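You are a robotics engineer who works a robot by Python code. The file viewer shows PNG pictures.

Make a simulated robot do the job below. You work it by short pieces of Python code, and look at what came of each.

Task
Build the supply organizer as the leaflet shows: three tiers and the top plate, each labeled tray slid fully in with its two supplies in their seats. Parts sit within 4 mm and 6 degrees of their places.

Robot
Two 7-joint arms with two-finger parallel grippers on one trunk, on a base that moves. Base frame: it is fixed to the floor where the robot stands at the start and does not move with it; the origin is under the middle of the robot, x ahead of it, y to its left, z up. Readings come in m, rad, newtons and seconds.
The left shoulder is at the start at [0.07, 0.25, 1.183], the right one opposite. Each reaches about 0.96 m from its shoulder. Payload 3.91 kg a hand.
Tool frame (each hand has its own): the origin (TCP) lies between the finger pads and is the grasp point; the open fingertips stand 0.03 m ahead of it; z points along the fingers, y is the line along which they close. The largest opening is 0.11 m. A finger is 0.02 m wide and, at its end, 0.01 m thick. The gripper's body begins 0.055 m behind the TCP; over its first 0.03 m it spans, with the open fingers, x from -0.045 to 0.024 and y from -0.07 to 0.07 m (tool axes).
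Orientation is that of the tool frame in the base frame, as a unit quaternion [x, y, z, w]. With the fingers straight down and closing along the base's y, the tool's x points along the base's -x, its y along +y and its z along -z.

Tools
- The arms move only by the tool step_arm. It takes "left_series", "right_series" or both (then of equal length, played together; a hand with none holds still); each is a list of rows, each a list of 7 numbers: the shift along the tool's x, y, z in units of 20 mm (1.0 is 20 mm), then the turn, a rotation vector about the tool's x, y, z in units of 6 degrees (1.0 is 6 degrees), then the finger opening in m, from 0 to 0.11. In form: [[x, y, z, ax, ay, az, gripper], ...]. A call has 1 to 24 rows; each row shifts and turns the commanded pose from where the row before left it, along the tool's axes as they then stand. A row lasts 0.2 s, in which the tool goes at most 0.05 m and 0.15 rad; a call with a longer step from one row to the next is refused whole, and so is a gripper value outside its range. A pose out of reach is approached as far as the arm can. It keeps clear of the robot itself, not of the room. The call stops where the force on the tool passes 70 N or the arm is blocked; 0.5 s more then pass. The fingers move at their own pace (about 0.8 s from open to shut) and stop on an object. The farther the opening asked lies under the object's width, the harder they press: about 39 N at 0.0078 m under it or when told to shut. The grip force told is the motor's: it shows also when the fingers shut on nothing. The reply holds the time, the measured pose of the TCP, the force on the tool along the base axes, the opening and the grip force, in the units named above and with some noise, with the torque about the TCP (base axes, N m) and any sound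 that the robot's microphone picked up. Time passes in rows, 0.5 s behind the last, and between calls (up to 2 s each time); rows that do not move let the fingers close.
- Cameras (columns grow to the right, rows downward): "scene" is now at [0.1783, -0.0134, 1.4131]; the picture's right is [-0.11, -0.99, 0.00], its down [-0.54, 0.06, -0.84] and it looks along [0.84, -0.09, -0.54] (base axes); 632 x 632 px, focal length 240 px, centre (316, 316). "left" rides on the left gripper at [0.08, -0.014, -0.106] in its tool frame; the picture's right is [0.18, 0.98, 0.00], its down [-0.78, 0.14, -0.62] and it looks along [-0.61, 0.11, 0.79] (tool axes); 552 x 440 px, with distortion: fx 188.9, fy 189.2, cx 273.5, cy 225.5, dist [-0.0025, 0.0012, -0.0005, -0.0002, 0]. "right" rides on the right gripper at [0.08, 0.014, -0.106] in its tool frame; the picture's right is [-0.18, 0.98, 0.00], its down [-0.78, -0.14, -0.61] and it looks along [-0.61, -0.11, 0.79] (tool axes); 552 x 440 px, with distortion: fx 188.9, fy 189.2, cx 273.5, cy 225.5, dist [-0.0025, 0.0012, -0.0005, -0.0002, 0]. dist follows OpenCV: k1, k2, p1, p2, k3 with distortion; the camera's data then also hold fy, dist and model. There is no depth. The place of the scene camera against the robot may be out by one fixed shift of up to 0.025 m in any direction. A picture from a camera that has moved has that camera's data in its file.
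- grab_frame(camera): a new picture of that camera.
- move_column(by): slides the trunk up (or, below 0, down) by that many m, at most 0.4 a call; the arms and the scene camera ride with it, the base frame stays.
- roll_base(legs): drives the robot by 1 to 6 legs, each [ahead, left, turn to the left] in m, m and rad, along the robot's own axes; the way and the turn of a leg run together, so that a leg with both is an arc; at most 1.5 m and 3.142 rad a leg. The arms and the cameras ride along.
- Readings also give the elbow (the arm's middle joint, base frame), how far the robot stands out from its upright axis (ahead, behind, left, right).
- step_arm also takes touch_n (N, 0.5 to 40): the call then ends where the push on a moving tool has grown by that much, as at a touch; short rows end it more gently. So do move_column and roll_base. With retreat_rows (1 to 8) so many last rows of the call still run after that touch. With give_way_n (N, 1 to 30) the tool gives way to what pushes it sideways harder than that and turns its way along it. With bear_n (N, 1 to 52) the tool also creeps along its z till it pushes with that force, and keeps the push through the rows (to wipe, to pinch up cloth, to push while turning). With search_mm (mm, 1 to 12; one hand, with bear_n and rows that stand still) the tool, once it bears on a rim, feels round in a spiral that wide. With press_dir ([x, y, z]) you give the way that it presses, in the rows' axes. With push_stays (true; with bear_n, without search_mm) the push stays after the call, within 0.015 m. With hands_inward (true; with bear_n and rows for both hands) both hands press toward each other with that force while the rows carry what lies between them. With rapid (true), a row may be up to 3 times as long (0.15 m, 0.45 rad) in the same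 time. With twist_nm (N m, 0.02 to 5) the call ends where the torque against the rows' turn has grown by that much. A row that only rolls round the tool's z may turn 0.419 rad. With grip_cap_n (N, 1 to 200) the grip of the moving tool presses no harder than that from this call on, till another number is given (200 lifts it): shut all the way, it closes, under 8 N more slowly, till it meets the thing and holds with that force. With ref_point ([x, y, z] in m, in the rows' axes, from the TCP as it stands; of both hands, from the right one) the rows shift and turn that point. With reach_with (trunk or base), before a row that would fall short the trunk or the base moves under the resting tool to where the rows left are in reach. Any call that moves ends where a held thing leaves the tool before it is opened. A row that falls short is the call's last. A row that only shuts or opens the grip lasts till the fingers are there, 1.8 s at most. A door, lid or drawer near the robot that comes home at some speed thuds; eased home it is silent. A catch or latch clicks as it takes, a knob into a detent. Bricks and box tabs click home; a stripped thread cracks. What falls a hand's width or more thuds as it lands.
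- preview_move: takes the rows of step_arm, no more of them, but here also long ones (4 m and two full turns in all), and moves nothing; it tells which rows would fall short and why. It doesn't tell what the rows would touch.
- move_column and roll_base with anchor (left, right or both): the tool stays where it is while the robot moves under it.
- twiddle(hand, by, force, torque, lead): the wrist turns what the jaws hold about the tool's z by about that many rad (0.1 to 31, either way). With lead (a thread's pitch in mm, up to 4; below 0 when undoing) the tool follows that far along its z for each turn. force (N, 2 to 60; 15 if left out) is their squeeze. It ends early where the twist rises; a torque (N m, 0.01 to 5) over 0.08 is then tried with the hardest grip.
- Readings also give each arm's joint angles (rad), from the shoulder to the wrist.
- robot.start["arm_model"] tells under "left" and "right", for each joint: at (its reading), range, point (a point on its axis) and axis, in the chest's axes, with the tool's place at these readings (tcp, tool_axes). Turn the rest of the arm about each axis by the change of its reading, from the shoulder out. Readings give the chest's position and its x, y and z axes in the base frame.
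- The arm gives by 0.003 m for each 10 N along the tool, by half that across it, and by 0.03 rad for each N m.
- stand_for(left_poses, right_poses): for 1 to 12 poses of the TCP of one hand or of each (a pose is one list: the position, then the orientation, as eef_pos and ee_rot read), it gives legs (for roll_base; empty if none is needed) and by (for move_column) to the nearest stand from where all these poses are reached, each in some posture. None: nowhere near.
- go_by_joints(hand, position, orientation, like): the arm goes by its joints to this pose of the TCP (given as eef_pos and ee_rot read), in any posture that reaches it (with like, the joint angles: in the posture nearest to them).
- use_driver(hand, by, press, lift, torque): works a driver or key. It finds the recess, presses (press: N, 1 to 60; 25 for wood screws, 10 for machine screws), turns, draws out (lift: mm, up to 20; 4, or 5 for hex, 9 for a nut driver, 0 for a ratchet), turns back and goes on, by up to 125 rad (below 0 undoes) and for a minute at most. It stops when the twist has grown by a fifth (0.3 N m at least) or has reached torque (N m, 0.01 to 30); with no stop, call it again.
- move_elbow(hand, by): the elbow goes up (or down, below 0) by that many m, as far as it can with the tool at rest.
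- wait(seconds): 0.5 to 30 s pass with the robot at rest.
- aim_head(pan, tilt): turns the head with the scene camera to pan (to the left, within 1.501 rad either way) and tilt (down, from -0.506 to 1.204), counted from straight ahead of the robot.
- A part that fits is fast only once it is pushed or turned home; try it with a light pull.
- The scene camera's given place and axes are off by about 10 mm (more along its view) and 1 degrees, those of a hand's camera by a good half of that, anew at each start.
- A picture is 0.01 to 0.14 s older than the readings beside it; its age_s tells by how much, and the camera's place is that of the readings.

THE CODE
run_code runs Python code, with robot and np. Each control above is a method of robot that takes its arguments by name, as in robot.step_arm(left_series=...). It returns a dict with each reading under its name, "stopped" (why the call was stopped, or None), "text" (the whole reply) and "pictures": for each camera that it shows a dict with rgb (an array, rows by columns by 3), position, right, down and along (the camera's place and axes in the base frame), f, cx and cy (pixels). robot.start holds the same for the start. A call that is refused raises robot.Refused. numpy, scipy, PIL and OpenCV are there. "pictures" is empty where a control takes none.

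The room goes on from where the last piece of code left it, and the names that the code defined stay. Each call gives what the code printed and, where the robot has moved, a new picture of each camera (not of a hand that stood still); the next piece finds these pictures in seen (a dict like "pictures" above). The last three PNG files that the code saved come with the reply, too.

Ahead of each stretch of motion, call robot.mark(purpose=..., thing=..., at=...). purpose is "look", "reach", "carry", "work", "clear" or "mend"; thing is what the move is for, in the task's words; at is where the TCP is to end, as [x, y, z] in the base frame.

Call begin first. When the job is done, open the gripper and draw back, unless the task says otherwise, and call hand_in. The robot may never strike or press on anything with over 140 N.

Request:
begin()

```text
The code runs in /workdir/runs/start0.
time: 0.0
left_eef_pos: [0.6253, 0.2984, 1.0122]
left_ee_rot: [0.0, 1.0, 0.0, -0.001]
left_ft_force: [-0.7, -0.7, -0.4]
left_torque: [-0.01, 0.02, -0.01]
left_width: 0.1101
left_grasp_force: 0.1
left_joint angles: [1.096, 0.721, -0.798, 1.648, 1.215, -2.012, 0.705]
left_elbow: [0.3536, 0.5019, 1.0543]
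right_eef_pos: [0.586, -0.2455, 0.9702]
right_ee_rot: [0.0, 1.0, -0.001, 0.0]
right_ft_force: [0.6, 0.3, 0.0]
right_torque: [-0.04, 0.01, 0.01]
right_width: 0.11
right_grasp_force: 0.1
right_joint angles: [0.969, 0.667, -0.782, 1.798, 1.159, -2.012, 0.848]
right_elbow: [0.345, -0.487, 1.0108]
trunk travel left (down, up): [-0.618, 0.322]
robot x, y, heading: [-0.0037, 0.0, -0.004]
stands out: [0.683, 0.29, 0.591, 0.573]
chest position: [0.0055, 0.0005, 1.1819]
chest axes: [[1.0, 0.0, -0.0041], [0.0, 1.0, -0.0001], [0.0041, 0.0001, 1.0]]
head pan, tilt: [-0.112, 0.565]
at 0 s; pictures: scene, right, left
```

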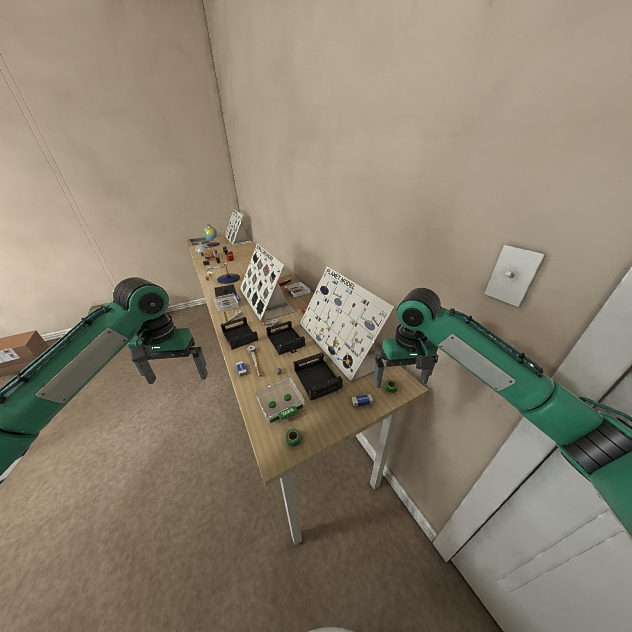

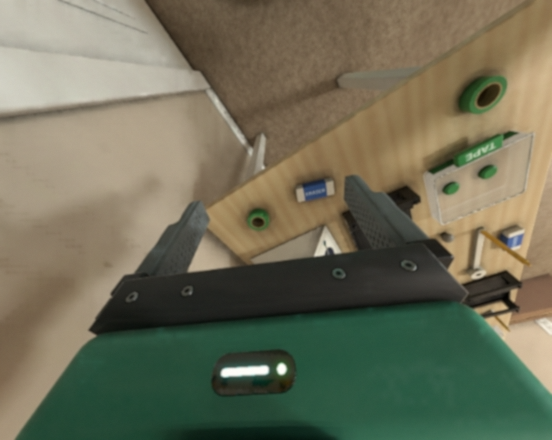

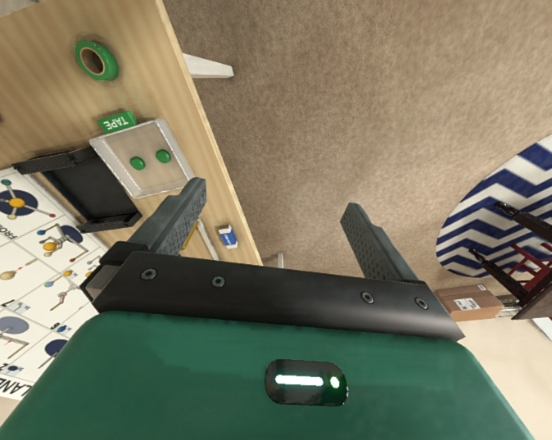

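```python
import numpy as np, cv2, os
from PIL import Image
print(os.getcwd())
print(robot.start.keys())
for k,v in robot.start['pictures'].items():
    print(k,{a:(b if a!='rgb' else b.shape) for a,b in v.items()})
print(robot.start['arm_model'])
print([m for m in dir(robot) if not m.startswith('_')])
def crop(pic,x0,y0,x1,y1,s=4,name='crop.png'):
    im=Image.fromarray(pic['rgb'] if isinstance(pic,dict) else pic).crop((x0,y0,x1,y1))
    im=im.resize((int((x1-x0)*s),int((y1-y0)*s)),Image.LANCZOS); im.save(name); return im
crop(robot.start['pictures']['scene'],170,190,450,490,4,'a.png')
```

```text
/workdir/runs/start0
dict_keys(['stopped', 'text', 'time', 'left_eef_pos', 'left_ee_rot', 'left_ft_force', 'left_torque', 'left_width', 'left_grasp_force', 'left_joint angles', 'left_elbow', 'right_eef_pos', 'right_ee_rot', 'right_ft_force', 'right_torque', 'right_width', 'right_grasp_force', 'right_joint angles', 'right_elbow', 'trunk travel left (down, up)', 'robot x, y, heading', 'stands out', 'chest position', 'chest axes', 'head pan, tilt', 'pictures', 'arm_model'])
scene {'position': array([ 0.1783, -0.0134,  1.4131]), 'right': array([-1.107e-01, -9.938e-01,  6.000e-04]), 'down': array([-0.5358,  0.0592, -0.8423]), 'along': array([ 0.8371, -0.0936, -0.539 ]), 'f': 239.7, 'cx': 316.0, 'cy': 316.0, 'age_s': 0.071, 'rgb': (632, 632, 3)}
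right {'position': array([ 0.5057, -0.2292,  1.0765]), 'right': array([ 1.782e-01,  9.840e-01, -5.000e-04]), 'down': array([ 0.7755, -0.1401,  0.6156]), 'along': array([ 0.6057, -0.11  , -0.788 ]), 'f': 188.9, 'cx': 273.5, 'cy': 225.5, 'fy': 189.2, 'dist': array([-0.0025,  0.0012, -0.0005, -0.0002,  0.    ]), 'model': 'radial', 'age_s': 0.085, 'rgb': (440, 552, 3)}
left {'position': array([0.5441, 0.2844, 1.1192]), 'right': array([-1.791e-01,  9.838e-01,  6.000e-04]), 'down': array([0.7756, 0.1408, 0.6154]), 'along': array([ 0.6053,  0.1107, -0.7882]), 'f': 188.9, 'cx': 273.5, 'cy': 225.5, 'fy': 189.2, 'dist': array([-0.0025,  0.0012, -0.0005, -0.0002,  0.    ]), 'model': 'radial', 'age_s': 0.078, 'rgb': (440, 552, 3)}
{'left': {'at': [1.09537, 0.72082, -0.79762, 1.64689, 1.21527, -2.01289, 0.70599], 'range': [[-1.15192, 2.96706], [-0.40143, 2.56563], [-2.56563, 2.56563], [0.03491, 2.51327], [-2.86234, 2.86234], [-2.00713, 2.00713], [-3.00197, 3.00197]], 'point': [[0.0651, 0.1742, 0.0006], [0.0651, 0.2498, 0.0006], [0.1454, 0.329, -0.0403], [0.3476, 0.5031, -0.1276], [0.4432, 0.446, -0.0826], [0.6155, 0.2985, 0.0262], [0.6159, 0.2985, -0.0288]], 'axis': [[0.0, -1.0, -0.0001], [0.4541, -0.0001, 0.891], [-0.6693, -0.6601, 0.341], [0.0857, -0.5246, -0.847], [-0.6849, 0.5864, -0.4325], [-0.6485, -0.7612, -0.0051], [-0.0073, -0.0006, 1.0]], 'slides': [False, False, False, False, False, False, False], 'tcp': [0.6169, 0.2986, -0.1638], 'tool_axes': [[-1.0, -0.0004, -0.0073], [-0.0004, 1.0, 0.0005], [0.0073, 0.0006, -1.0]]}, 'right': {'at': [0.96796, 0.66672, -0.78156, 1.79786, 1.15942, -2.01289, 0.84806], 'range': [[-1.15192, 2.96706], [-0.40143, 2.56563], [-2.56563, 2.56563], [0.03491, 2.51327], [-2.86234, 2.86234], [-2.00713, 2.00713], [-3.00197, 3.00197]], 'point': [[0.0651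, -0.1746, 0.0006], [0.0651, -0.2502, 0.0006], [0.143, -0.3244, -0.0526], [0.34, -0.4864, -0.1698], [0.4264, -0.4157, -0.1258], [0.5759, -0.245, -0.0171], [0.5763, -0.245, -0.0721]], 'axis': [[0.0, -1.0, -0.0001], [-0.5636, 0.0001, -0.826], [0.6492, -0.6183, -0.443], [0.0344, -0.5579, 0.8292], [0.5943, 0.6785, 0.4319], [0.7502, -0.6611, 0.0062], [0.0076, -0.0008, -1.0]], 'slides': [False, False, False, False, False, False, False], 'tcp': [0.5774, -0.2451, -0.2071], 'tool_axes': [[-1.0, -0.0004, -0.0076], [-0.0004, 1.0, -0.0008], [0.0076, -0.0008, -1.0]]}}
['Refused', 'start']
at 0 s; pictures: a.png
```

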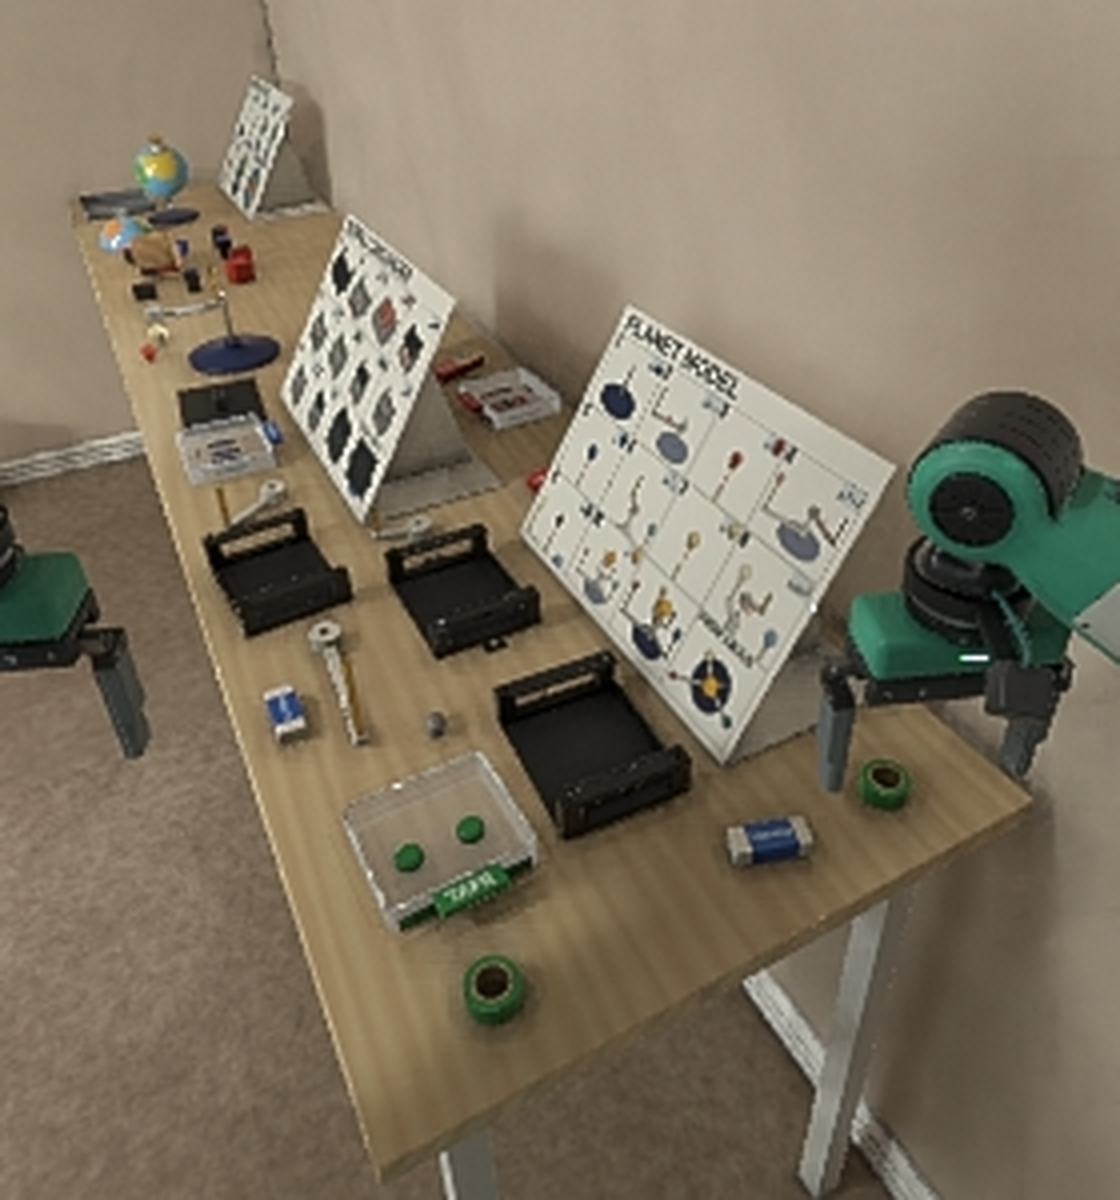

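```python
from scipy.spatial.transform import Rotation as Rot
np.set_printoptions(precision=4,suppress=True,linewidth=150)
def Kof(p):
    return np.array([[p['f'],0,p['cx']],[0,p.get('fy',p['f']),p['cy']],[0,0,1.]])
def Rof(p):
    R=np.array([p['right'],p['down'],p['along']]).T
    u,s,vt=np.linalg.svd(R); return u@vt
def ray(p,u,v):
    if 'dist' in p:
        x=cv2.undistortPoints(np.array([[[u,v]]],float),Kof(p),np.array(p['dist'],float))[0,0]
    else: x=[(u-p['cx'])/p['f'],(v-p['cy'])/p['f']]
    d=Rof(p)@np.array([x[0],x[1],1.]); return np.array(p['position'],float),d/np.linalg.norm(d)
def onz(p,u,v,z):
    o,d=ray(p,u,v); return o+d*(z-o[2])/d[2]
def proj(p,X):
    X=np.atleast_2d(np.array(X,float)); c=(X-p['position'])@Rof(p)
    uv,_=cv2.projectPoints(c,np.zeros(3),np.zeros(3),Kof(p),np.array(p.get('dist',np.zeros(5)),float))
    return uv[:,0,:]
def tri(obs):
    A=np.zeros((3,3));b=np.zeros(3)
    for p,u,v in obs:
        o,d=ray(p,u,v); M=np.eye(3)-np.outer(d,d); A+=M;b+=M@o
    X=np.linalg.solve(A,b)
    return X,[np.round(proj(p,X)[0]-[u,v],1) for p,u,v in obs]
S=robot.start['pictures']; s0,r0,l0=S['scene'],S['right'],S['left']
print(tri([(s0,293.3,434.5),(r0,488,96),(l0,92,62)]))
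print(tri([(s0,272,404),(r0,487,172),(l0,163.5,156)]))
print(tri([(s0,287.5,397),(r0,451,188),(l0,137.5,163)]))
print(tri([(s0,428,390),(r0,206,209)]))
for z in [0.72,0.75]:
  print(z)
  for n,uv in dict(c1=(265.5,481),c2=(428,390),far1=(187.5,240),far2=(252,242),leafL=(240,288),leafR=(260.5,320),pl1=(300.5,324),pl2=(351,381),red=(297,290),top=(225,290),blue=(227,302),t1=(240,333),t2=(286,338),t3=(318,377)).items():
    print(n,onz(s0,*uv,z))
for n,uv in dict(leg1=(297,543),leg2=(375,488),wall=(447,561),wall2=(355,436),box=(20,365),wl=(204,302),wl2=(60,338)).items(): print(n,onz(s0,*uv,0))
for n,uv in dict(rug=(437,240),rug2=(480,185),box=(450,315),st=(470,250),st2=(495,205)).items(): print(n,onz(l0,*uv,0))
```

```text
(array([0.5704, 0.0247, 0.7789]), [array([-6.7, -1.1]), array([-13.7,  -0.4]), array([-11.3,  -3.9])])
(array([0.6913, 0.0913, 0.7637]), [array([-6.2, -1.3]), array([-10.3,  -1.2]), array([-7.5, -2.2])])
(array([0.7123, 0.0416, 0.7652]), [array([-6.1, -1.3]), array([-9.5, -1.1]), array([-7.6, -2.5])])
(array([ 0.614 , -0.3627,  0.8651]), [array([-8.7, -2.2]), array([-18.2,  -4.6])])
0.72
c1 [0.4828 0.0836 0.72  ]
c2 [ 0.7162 -0.4817  0.72  ]
far1 [2.8926 1.0569 0.72  ]
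far2 [2.7408 0.3677 0.72  ]
leafL [1.648 0.324 0.72 ]
leafR [1.248  0.1589 0.72  ]
pl1 [ 1.1881 -0.0468  0.72  ]
pl2 [ 0.7886 -0.2145  0.72  ]
red [ 1.5777 -0.0463  0.72  ]
top [1.6287 0.4157 0.72  ]
blue [1.4646 0.3713 0.72  ]
t1 [1.1436 0.2478 0.72  ]
t2 [1.0798 0.0273 0.72  ]
t3 [ 0.8221 -0.0933  0.72  ]
0.75
c1 [0.4696 0.0794 0.75  ]
c2 [ 0.6929 -0.4614  0.75  ]
far1 [2.7751 1.0105 0.75  ]
far2 [2.6299 0.3512 0.75  ]
leafL [1.5844 0.3094 0.75  ]
leafR [1.2017 0.1514 0.75  ]
pl1 [ 1.1444 -0.0454  0.75  ]
pl2 [ 0.7621 -0.2058  0.75  ]
red [ 1.5172 -0.0448  0.75  ]
top [1.5659 0.3972 0.75  ]
blue [1.409  0.3546 0.75  ]
t1 [1.1018 0.2365 0.75  ]
t2 [1.0408 0.0256 0.75  ]
t3 [ 0.7943 -0.0898  0.75  ]
leg1 [0.5361 0.0302 0.    ]
leg2 [ 0.7041 -0.3789  0.    ]
wall [ 0.4095 -0.5952  0.    ]
wall2 [ 0.9886 -0.3454  0.    ]
box [1.8938 2.2608 0.    ]
wl [2.8312 1.0457 0.    ]
wl2 [ 2.2538  2.2158 -0.    ]
rug [1.315 1.758 0.   ]
rug2 [0.8405 1.6944 0.    ]
box [2.3635 2.7662 0.    ]
st [1.3663 2.111  0.    ]
st2 [0.9522 1.9244 0.    ]
at 0 s; pictures: none, as the robot has not moved
```

```python
def leg_to(cur,goal):
    x,y,h=cur; dx,dy=goal[0]-x,goal[1]-y; th=goal[2]-h
    d=np.array([np.cos(h)*dx+np.sin(h)*dy,-np.sin(h)*dx+np.cos(h)*dy])
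    if abs(th)<1e-6: return [float(d[0]),float(d[1]),0.]
    V=np.array([[np.sin(th),-(1-np.cos(th))],[1-np.cos(th),np.sin(th)]])/th
    a=np.linalg.solve(V,d); return [float(a[0]),float(a[1]),float(th)]
last=robot.start
g=[0.846,0.775,np.radians(-68)]
lg=leg_to(last['robot x, y, heading'],g); print(lg)
robot.mark(purpose='look',thing='leaflet and the organizer parts',at=[1.357,0.308,1.012])
last=robot.roll_base(legs=[lg]); print(last['text'])
last=robot.aim_head(pan=0.0,tilt=0.75); print(last['text'])
```

```text
[0.28515776118185693, 1.1861364344192469, -1.1828238913561442]
time: 6.3
left_eef_pos: [1.3604, 0.3056, 1.0131]
left_ee_rot: [0.561, 0.828, 0.001, -0.001]
left_ft_force: [0.3, -0.8, 0.0]
left_torque: [-0.01, 0.0, 0.0]
left_width: 0.1101
left_grasp_force: 0.0
left_joint angles: [1.096, 0.721, -0.798, 1.648, 1.216, -2.014, 0.707]
left_elbow: [1.4506, 0.6367, 1.0517]
right_eef_pos: [0.8412, 0.1429, 0.9702]
right_ee_rot: [0.561, 0.828, 0.0, -0.001]
right_ft_force: [-0.4, 0.0, -0.9]
right_torque: [0.02, -0.03, -0.03]
right_width: 0.11
right_grasp_force: 0.1
right_joint angles: [0.969, 0.667, -0.782, 1.798, 1.161, -2.014, 0.848]
right_elbow: [0.5298, 0.2773, 1.0116]
trunk travel left (down, up): [-0.618, 0.322]
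robot x, y, heading: [0.8532, 0.7768, -1.195]
stands out: [0.683, 0.29, 0.591, 0.573]
chest position: [0.8549, 0.772, 1.1832]
chest axes: [[0.3688, -0.9295, -0.004], [0.9295, 0.3688, 0.0002], [0.0013, -0.0038, 1.0]]
head pan, tilt: [-0.112, 0.565]
cut short: leg 1
time: 7.4
left_eef_pos: [1.3607, 0.3055, 1.0128]
left_ee_rot: [0.561, 0.828, 0.001, -0.001]
left_ft_force: [0.0, 0.4, -0.2]
left_torque: [0.0, -0.03, 0.01]
left_width: 0.1101
left_grasp_force: 0.1
left_joint angles: [1.096, 0.721, -0.798, 1.646, 1.216, -2.014, 0.705]
left_elbow: [1.4506, 0.6367, 1.0517]
right_eef_pos: [0.8415, 0.1428, 0.9702]
right_ee_rot: [0.561, 0.828, 0.0, -0.001]
right_ft_force: [0.1, -0.1, -0.7]
right_torque: [0.0, 0.02, -0.03]
right_width: 0.11
right_grasp_force: 0.0
right_joint angles: [0.969, 0.665, -0.782, 1.796, 1.161, -2.014, 0.848]
right_elbow: [0.5298, 0.2773, 1.0116]
trunk travel left (down, up): [-0.618, 0.322]
robot x, y, heading: [0.853, 0.7768, -1.195]
stands out: [0.683, 0.29, 0.591, 0.573]
chest position: [0.8551, 0.772, 1.1832]
chest axes: [[0.3689, -0.9294, -0.0041], [0.9295, 0.3689, -0.0001], [0.0017, -0.0038, 1.0]]
head pan, tilt: [0.002, 0.752]
at 7 s; pictures: scene, right, left
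```

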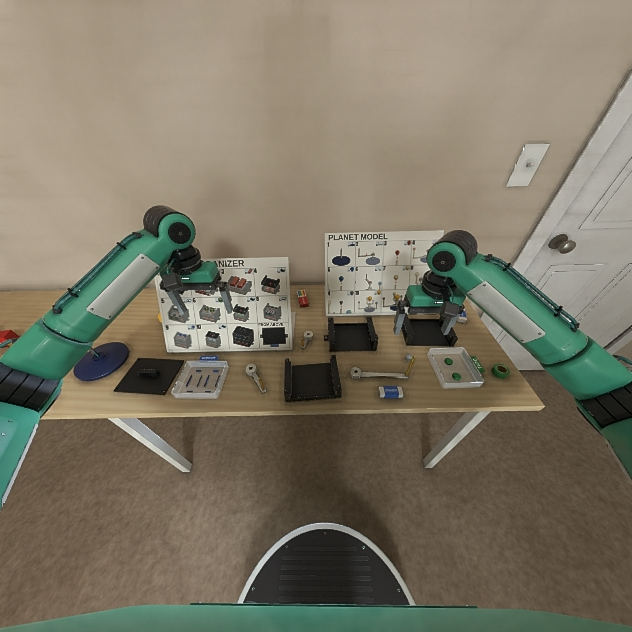

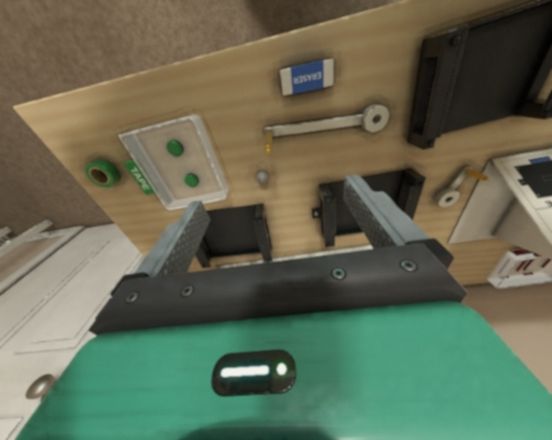

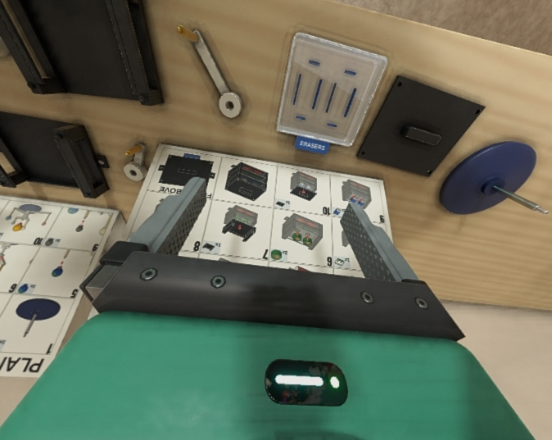

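```python
def grab(cam,n=6):
    ps=[]
    for i in range(n):
        r=robot.grab_frame(camera=cam)
        p=r['pictures'][cam] if 'pictures' in r else r
        ps.append(p)
    p=dict(ps[-1]); p['rgb']=np.clip(np.mean([q['rgb'].astype(float) for q in ps],0)+.5,0,255).astype(np.uint8)
    for k in ['position','right','down','along']: p[k]=np.mean([q[k] for q in ps],0)
    return p
r=robot.grab_frame(camera='scene'); print(r.keys(), r.get('text'))
s1=grab('scene'); l1=grab('left'); r1=grab('right')
crop(s1,140,240,320,410,6,'a.png'); crop(s1,270,220,550,420,5,'b.png')
crop(l1,130,20,500,290,4,'c.png').rotate(180).save('c.png')
```

```text
dict_keys(['stopped', 'text', 'taken', 'pictures']) taken
at 7 s; pictures: a.png, b.png, c.png
```

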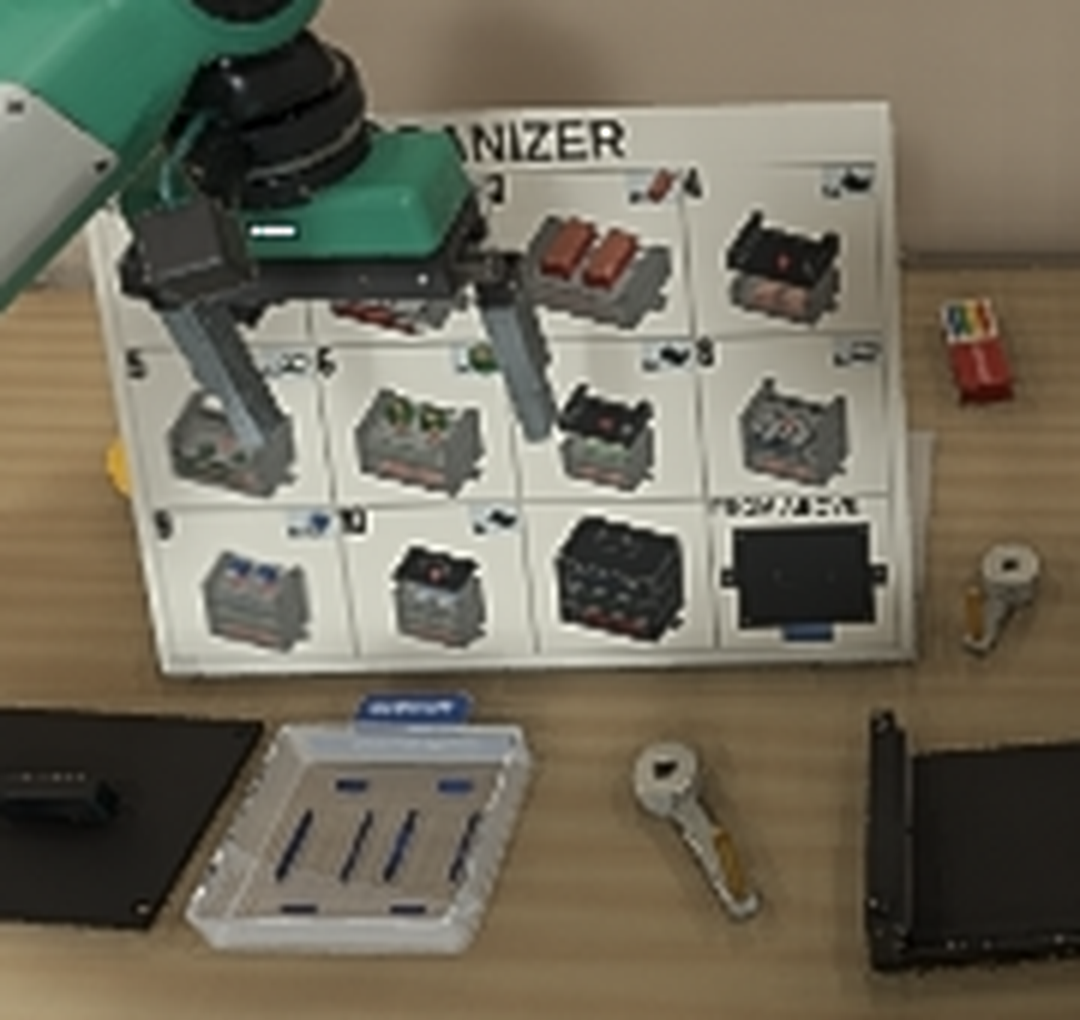

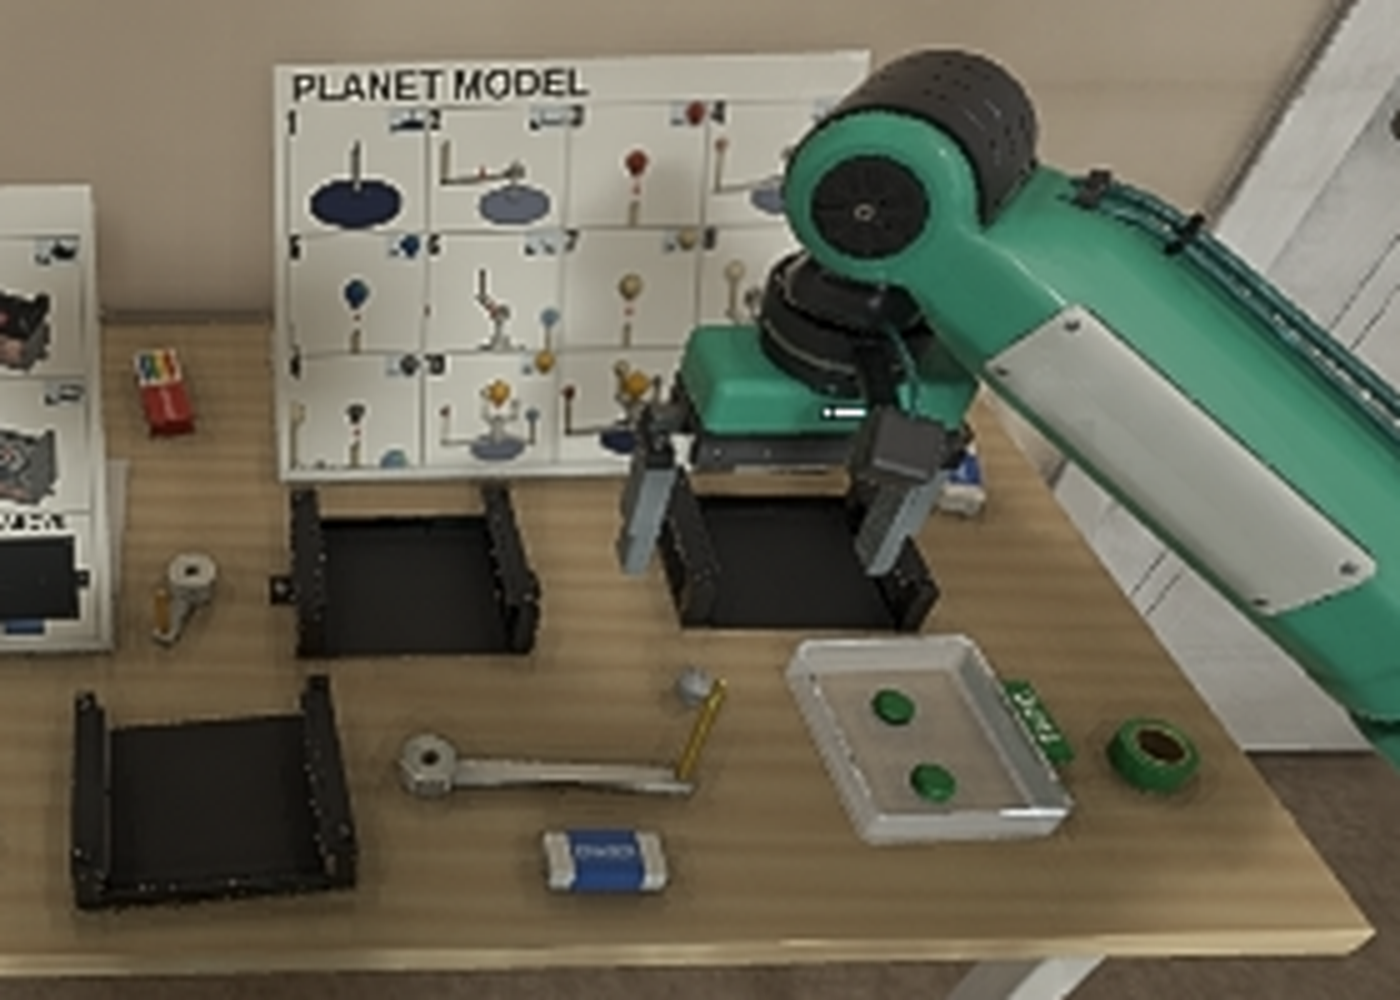

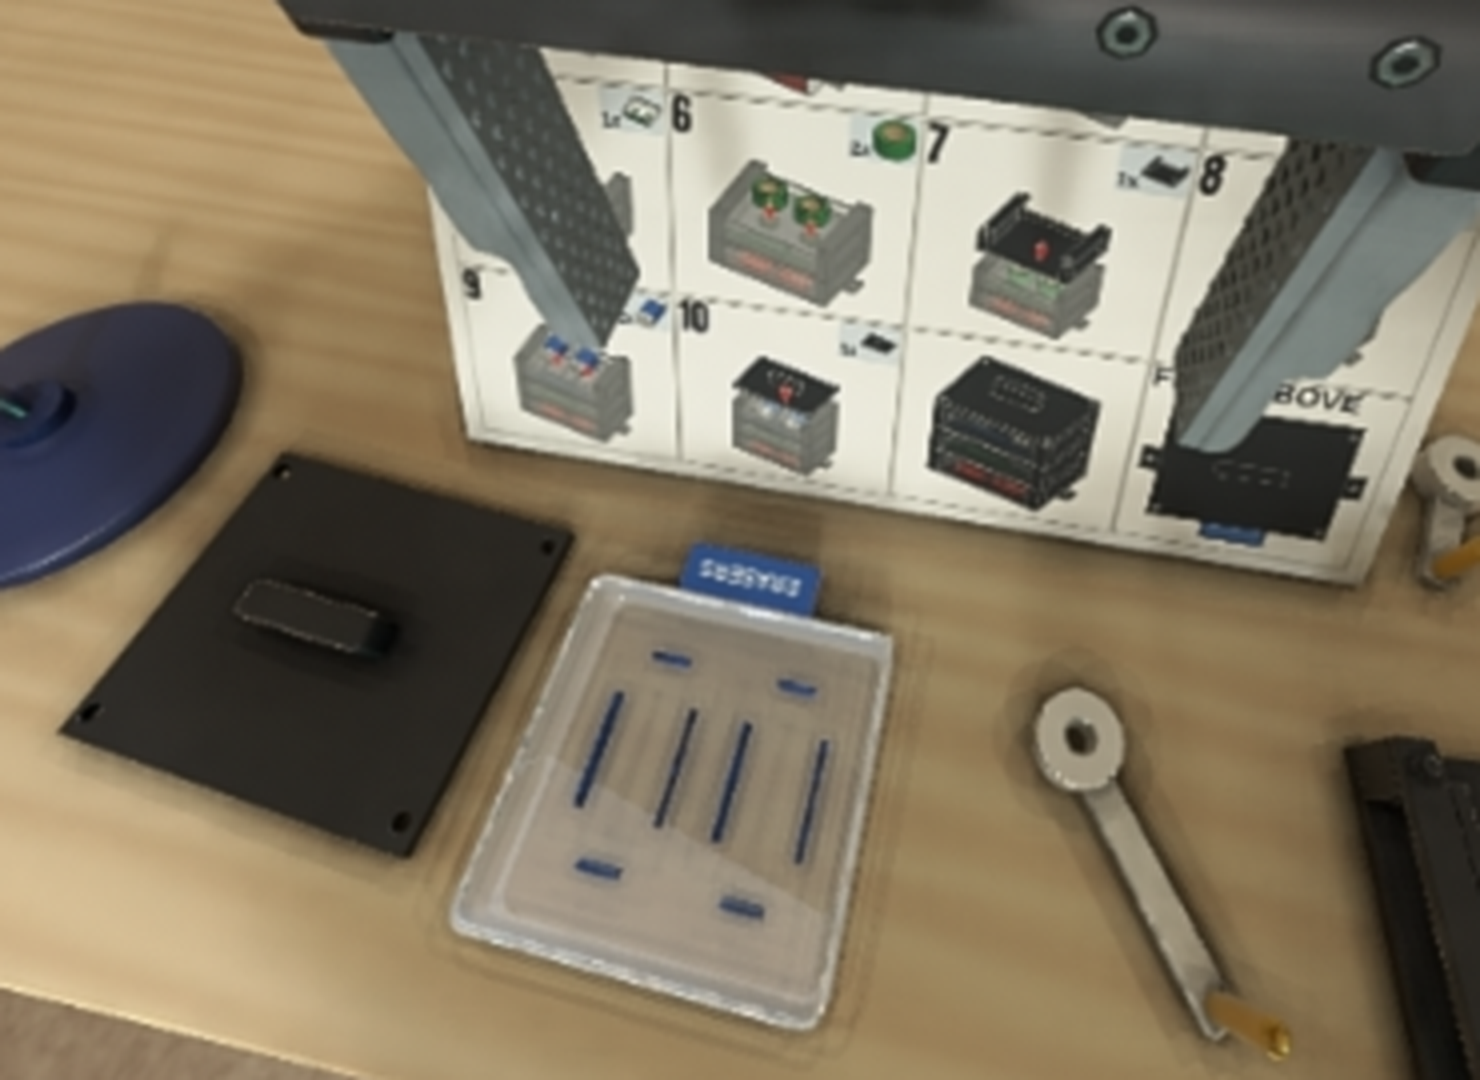

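```python
def cropg(pic,x0,y0,x1,y1,s=4,name='crop.png',gamma=0.6,rot=0):
    a=(pic['rgb'] if isinstance(pic,dict) else pic).astype(float)/255
    a=(255*a**gamma).astype(np.uint8)
    im=Image.fromarray(a).crop((x0,y0,x1,y1)).resize((int((x1-x0)*s),int((y1-y0)*s)),Image.BICUBIC)
    if rot: im=im.rotate(rot,expand=True)
    im.save(name); return im
cropg(r1,290,0,552,290,5,'a.png',0.55,180); cropg(l1,0,0,200,220,6,'b.png',0.55,180); cropg(s0,210,305,350,425,9,'c.png',0.55)
```

```text
at 7 s; pictures: a.png, b.png, c.png
```

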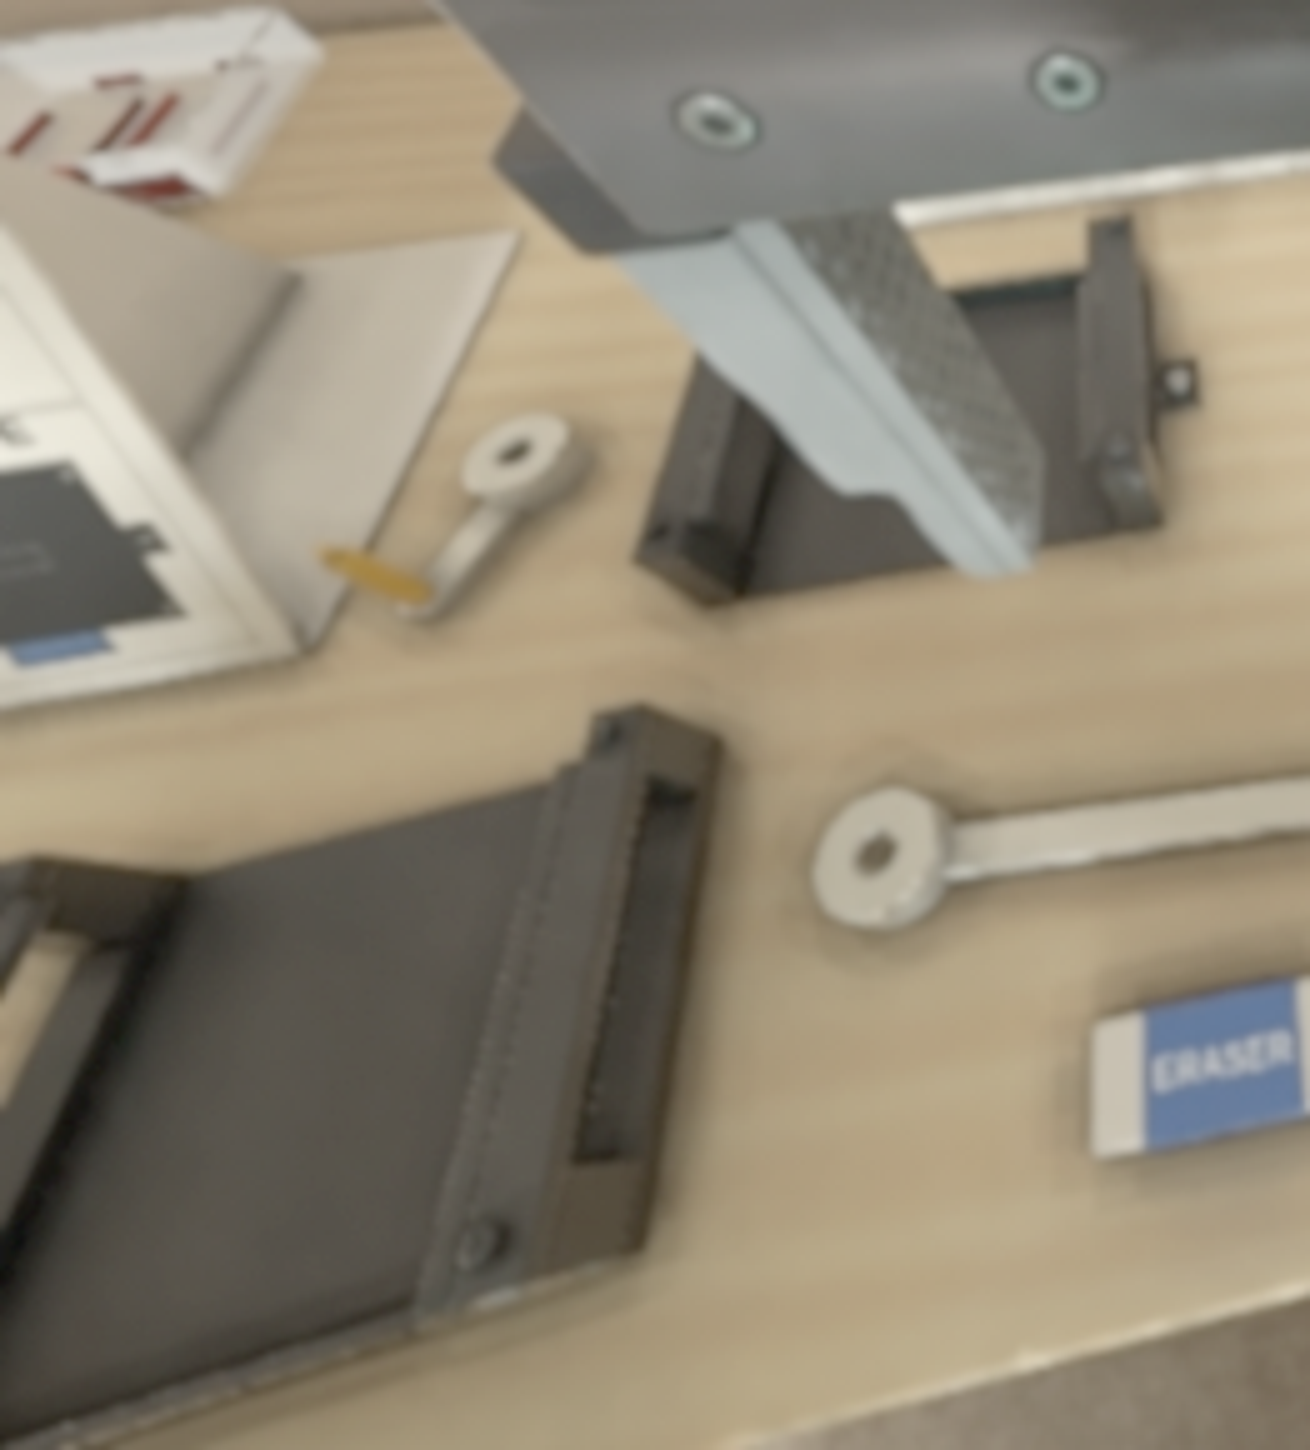

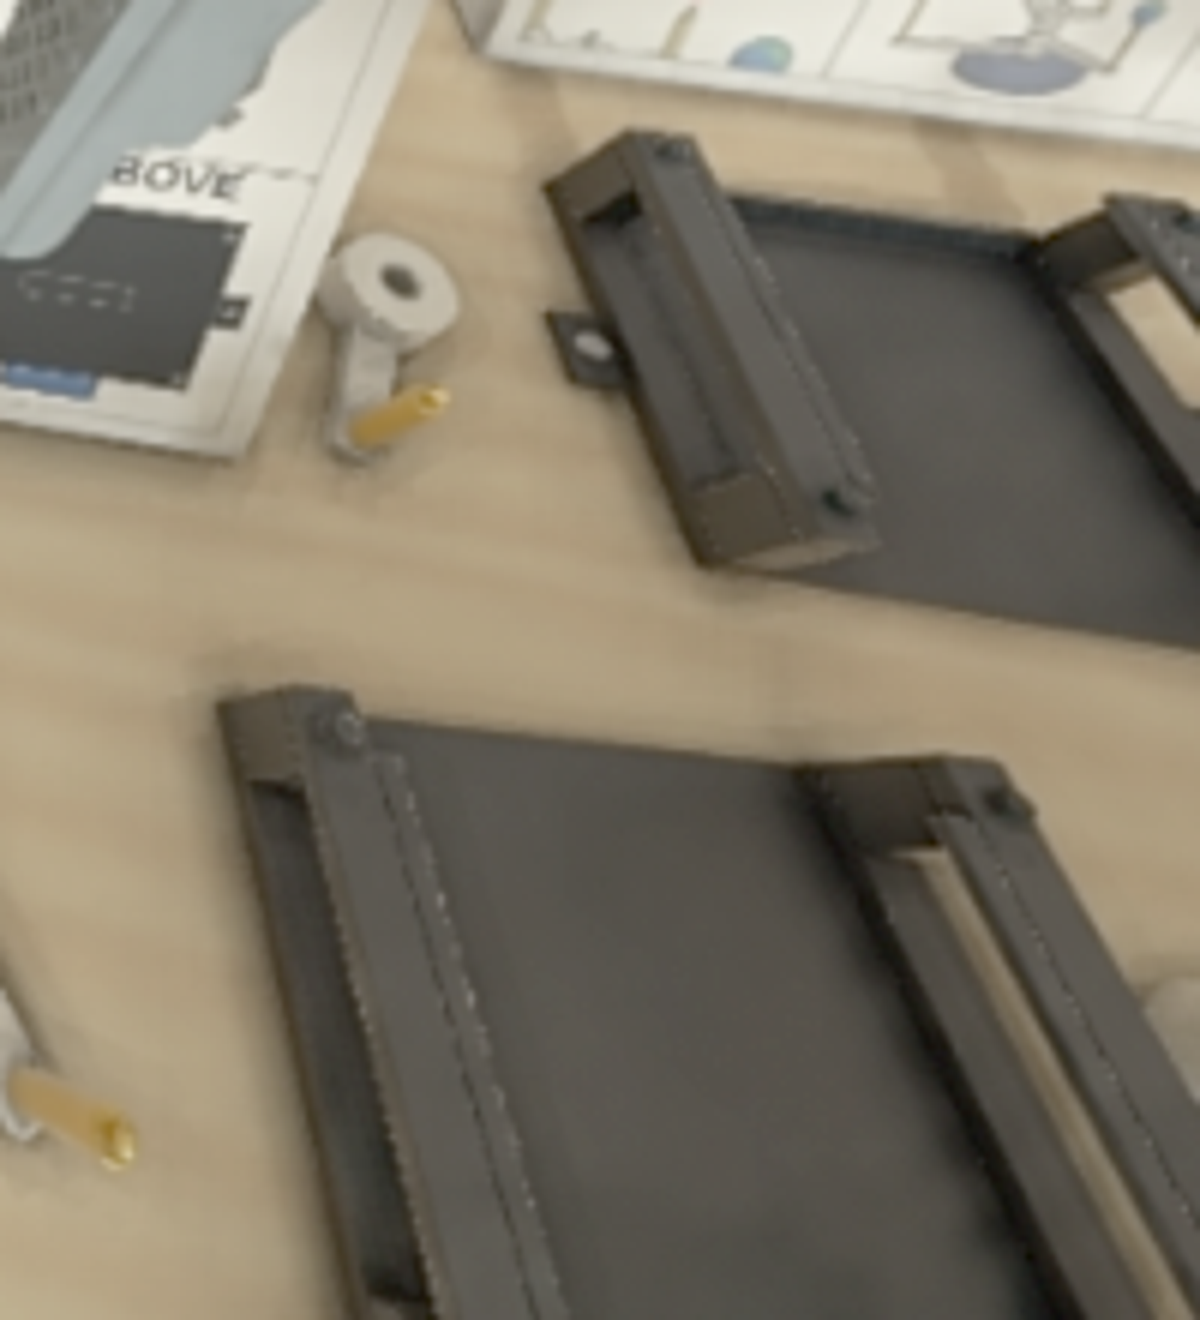

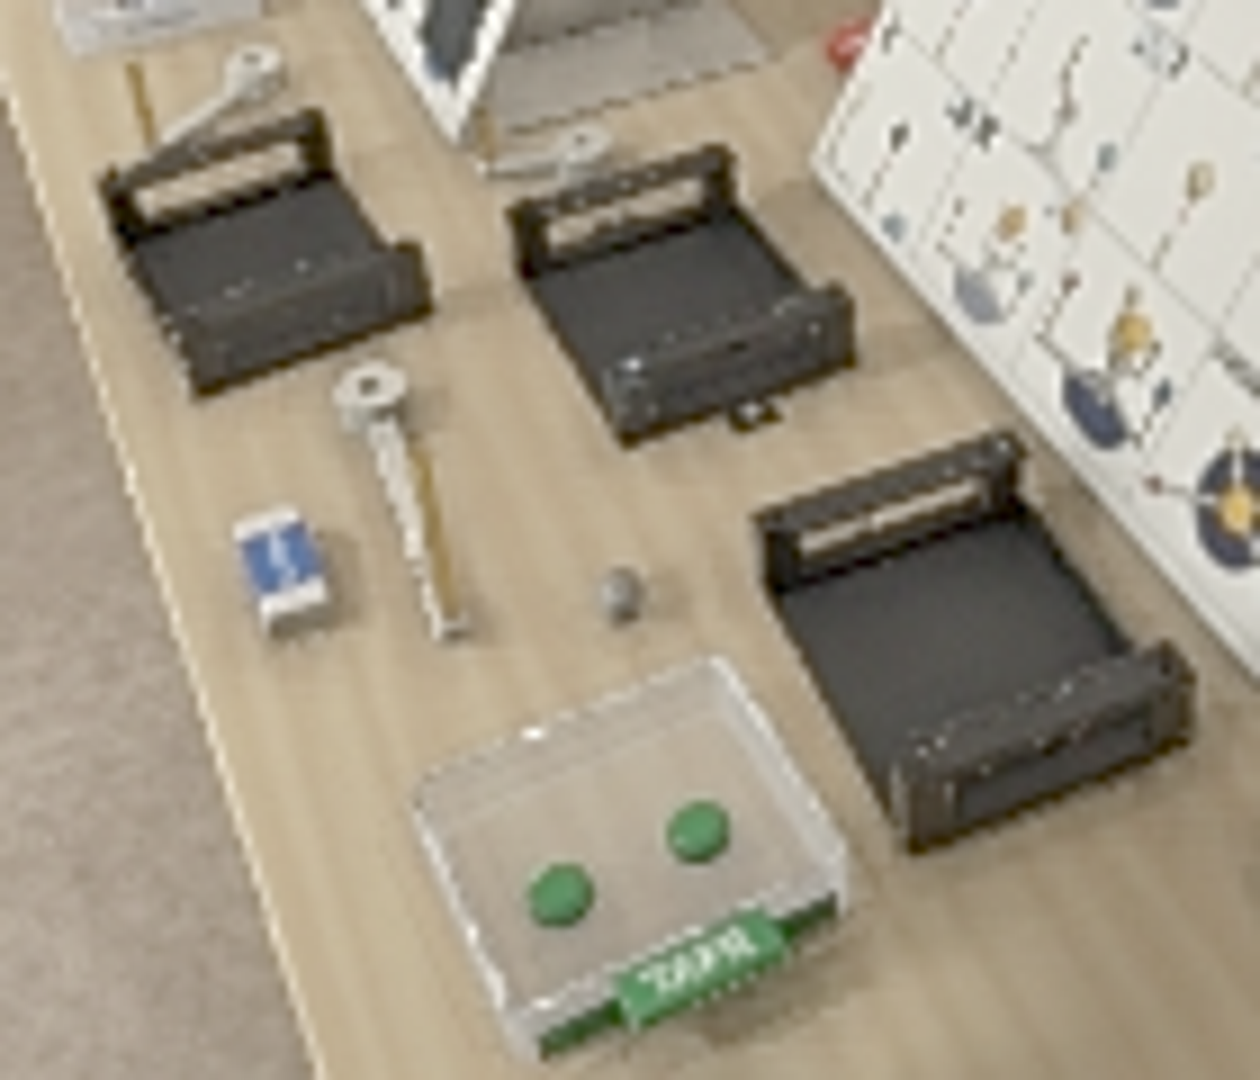

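```python
from PIL import ImageDraw
def zoom(pic,x0,y0,x1,y1,s=4,name=None,gamma=0.7,step=10,pts=None,lines=None):
    a=(pic['rgb'] if isinstance(pic,dict) else pic).astype(float)/255
    a=(255*a**gamma).astype(np.uint8)
    im=Image.fromarray(a).crop((x0,y0,x1,y1)).resize((int((x1-x0)*s),int((y1-y0)*s)),Image.BICUBIC)
    d=ImageDraw.Draw(im)
    f=lambda u,v:((u+.5-x0)*s,(v+.5-y0)*s)
    if step:
      for u in range((x0//step+1)*step,x1,step):
        X=f(u,0)[0]; d.line([X,0,X,8],fill=(255,255,0)); d.text((X+2,8),str(u),fill=(255,255,0))
      for v in range((y0//step+1)*step,y1,step):
        Y=f(0,v)[1]; d.line([0,Y,8,Y],fill=(255,255,0)); d.text((10,Y-5),str(v),fill=(255,255,0))
    if pts is not None:
        for u,v in pts:
            X,Y=f(u,v); d.line([X-5,Y,X+5,Y],fill=(255,0,0)); d.line([X,Y-5,X,Y+5],fill=(255,0,0))
    if lines is not None:
        for L in lines: d.line([f(*q) for q in L],fill=(255,0,255))
    if name: im.save(name)
    return im
zoom(r1,0,0,552,300,3,'a.png',step=20); zoom(l1,0,0,552,300,3,'b.png',step=20); zoom(s1,60,280,560,430,3.5,'c.png',step=20)
```

```text
at 7 s; pictures: a.png, b.png, c.png
```

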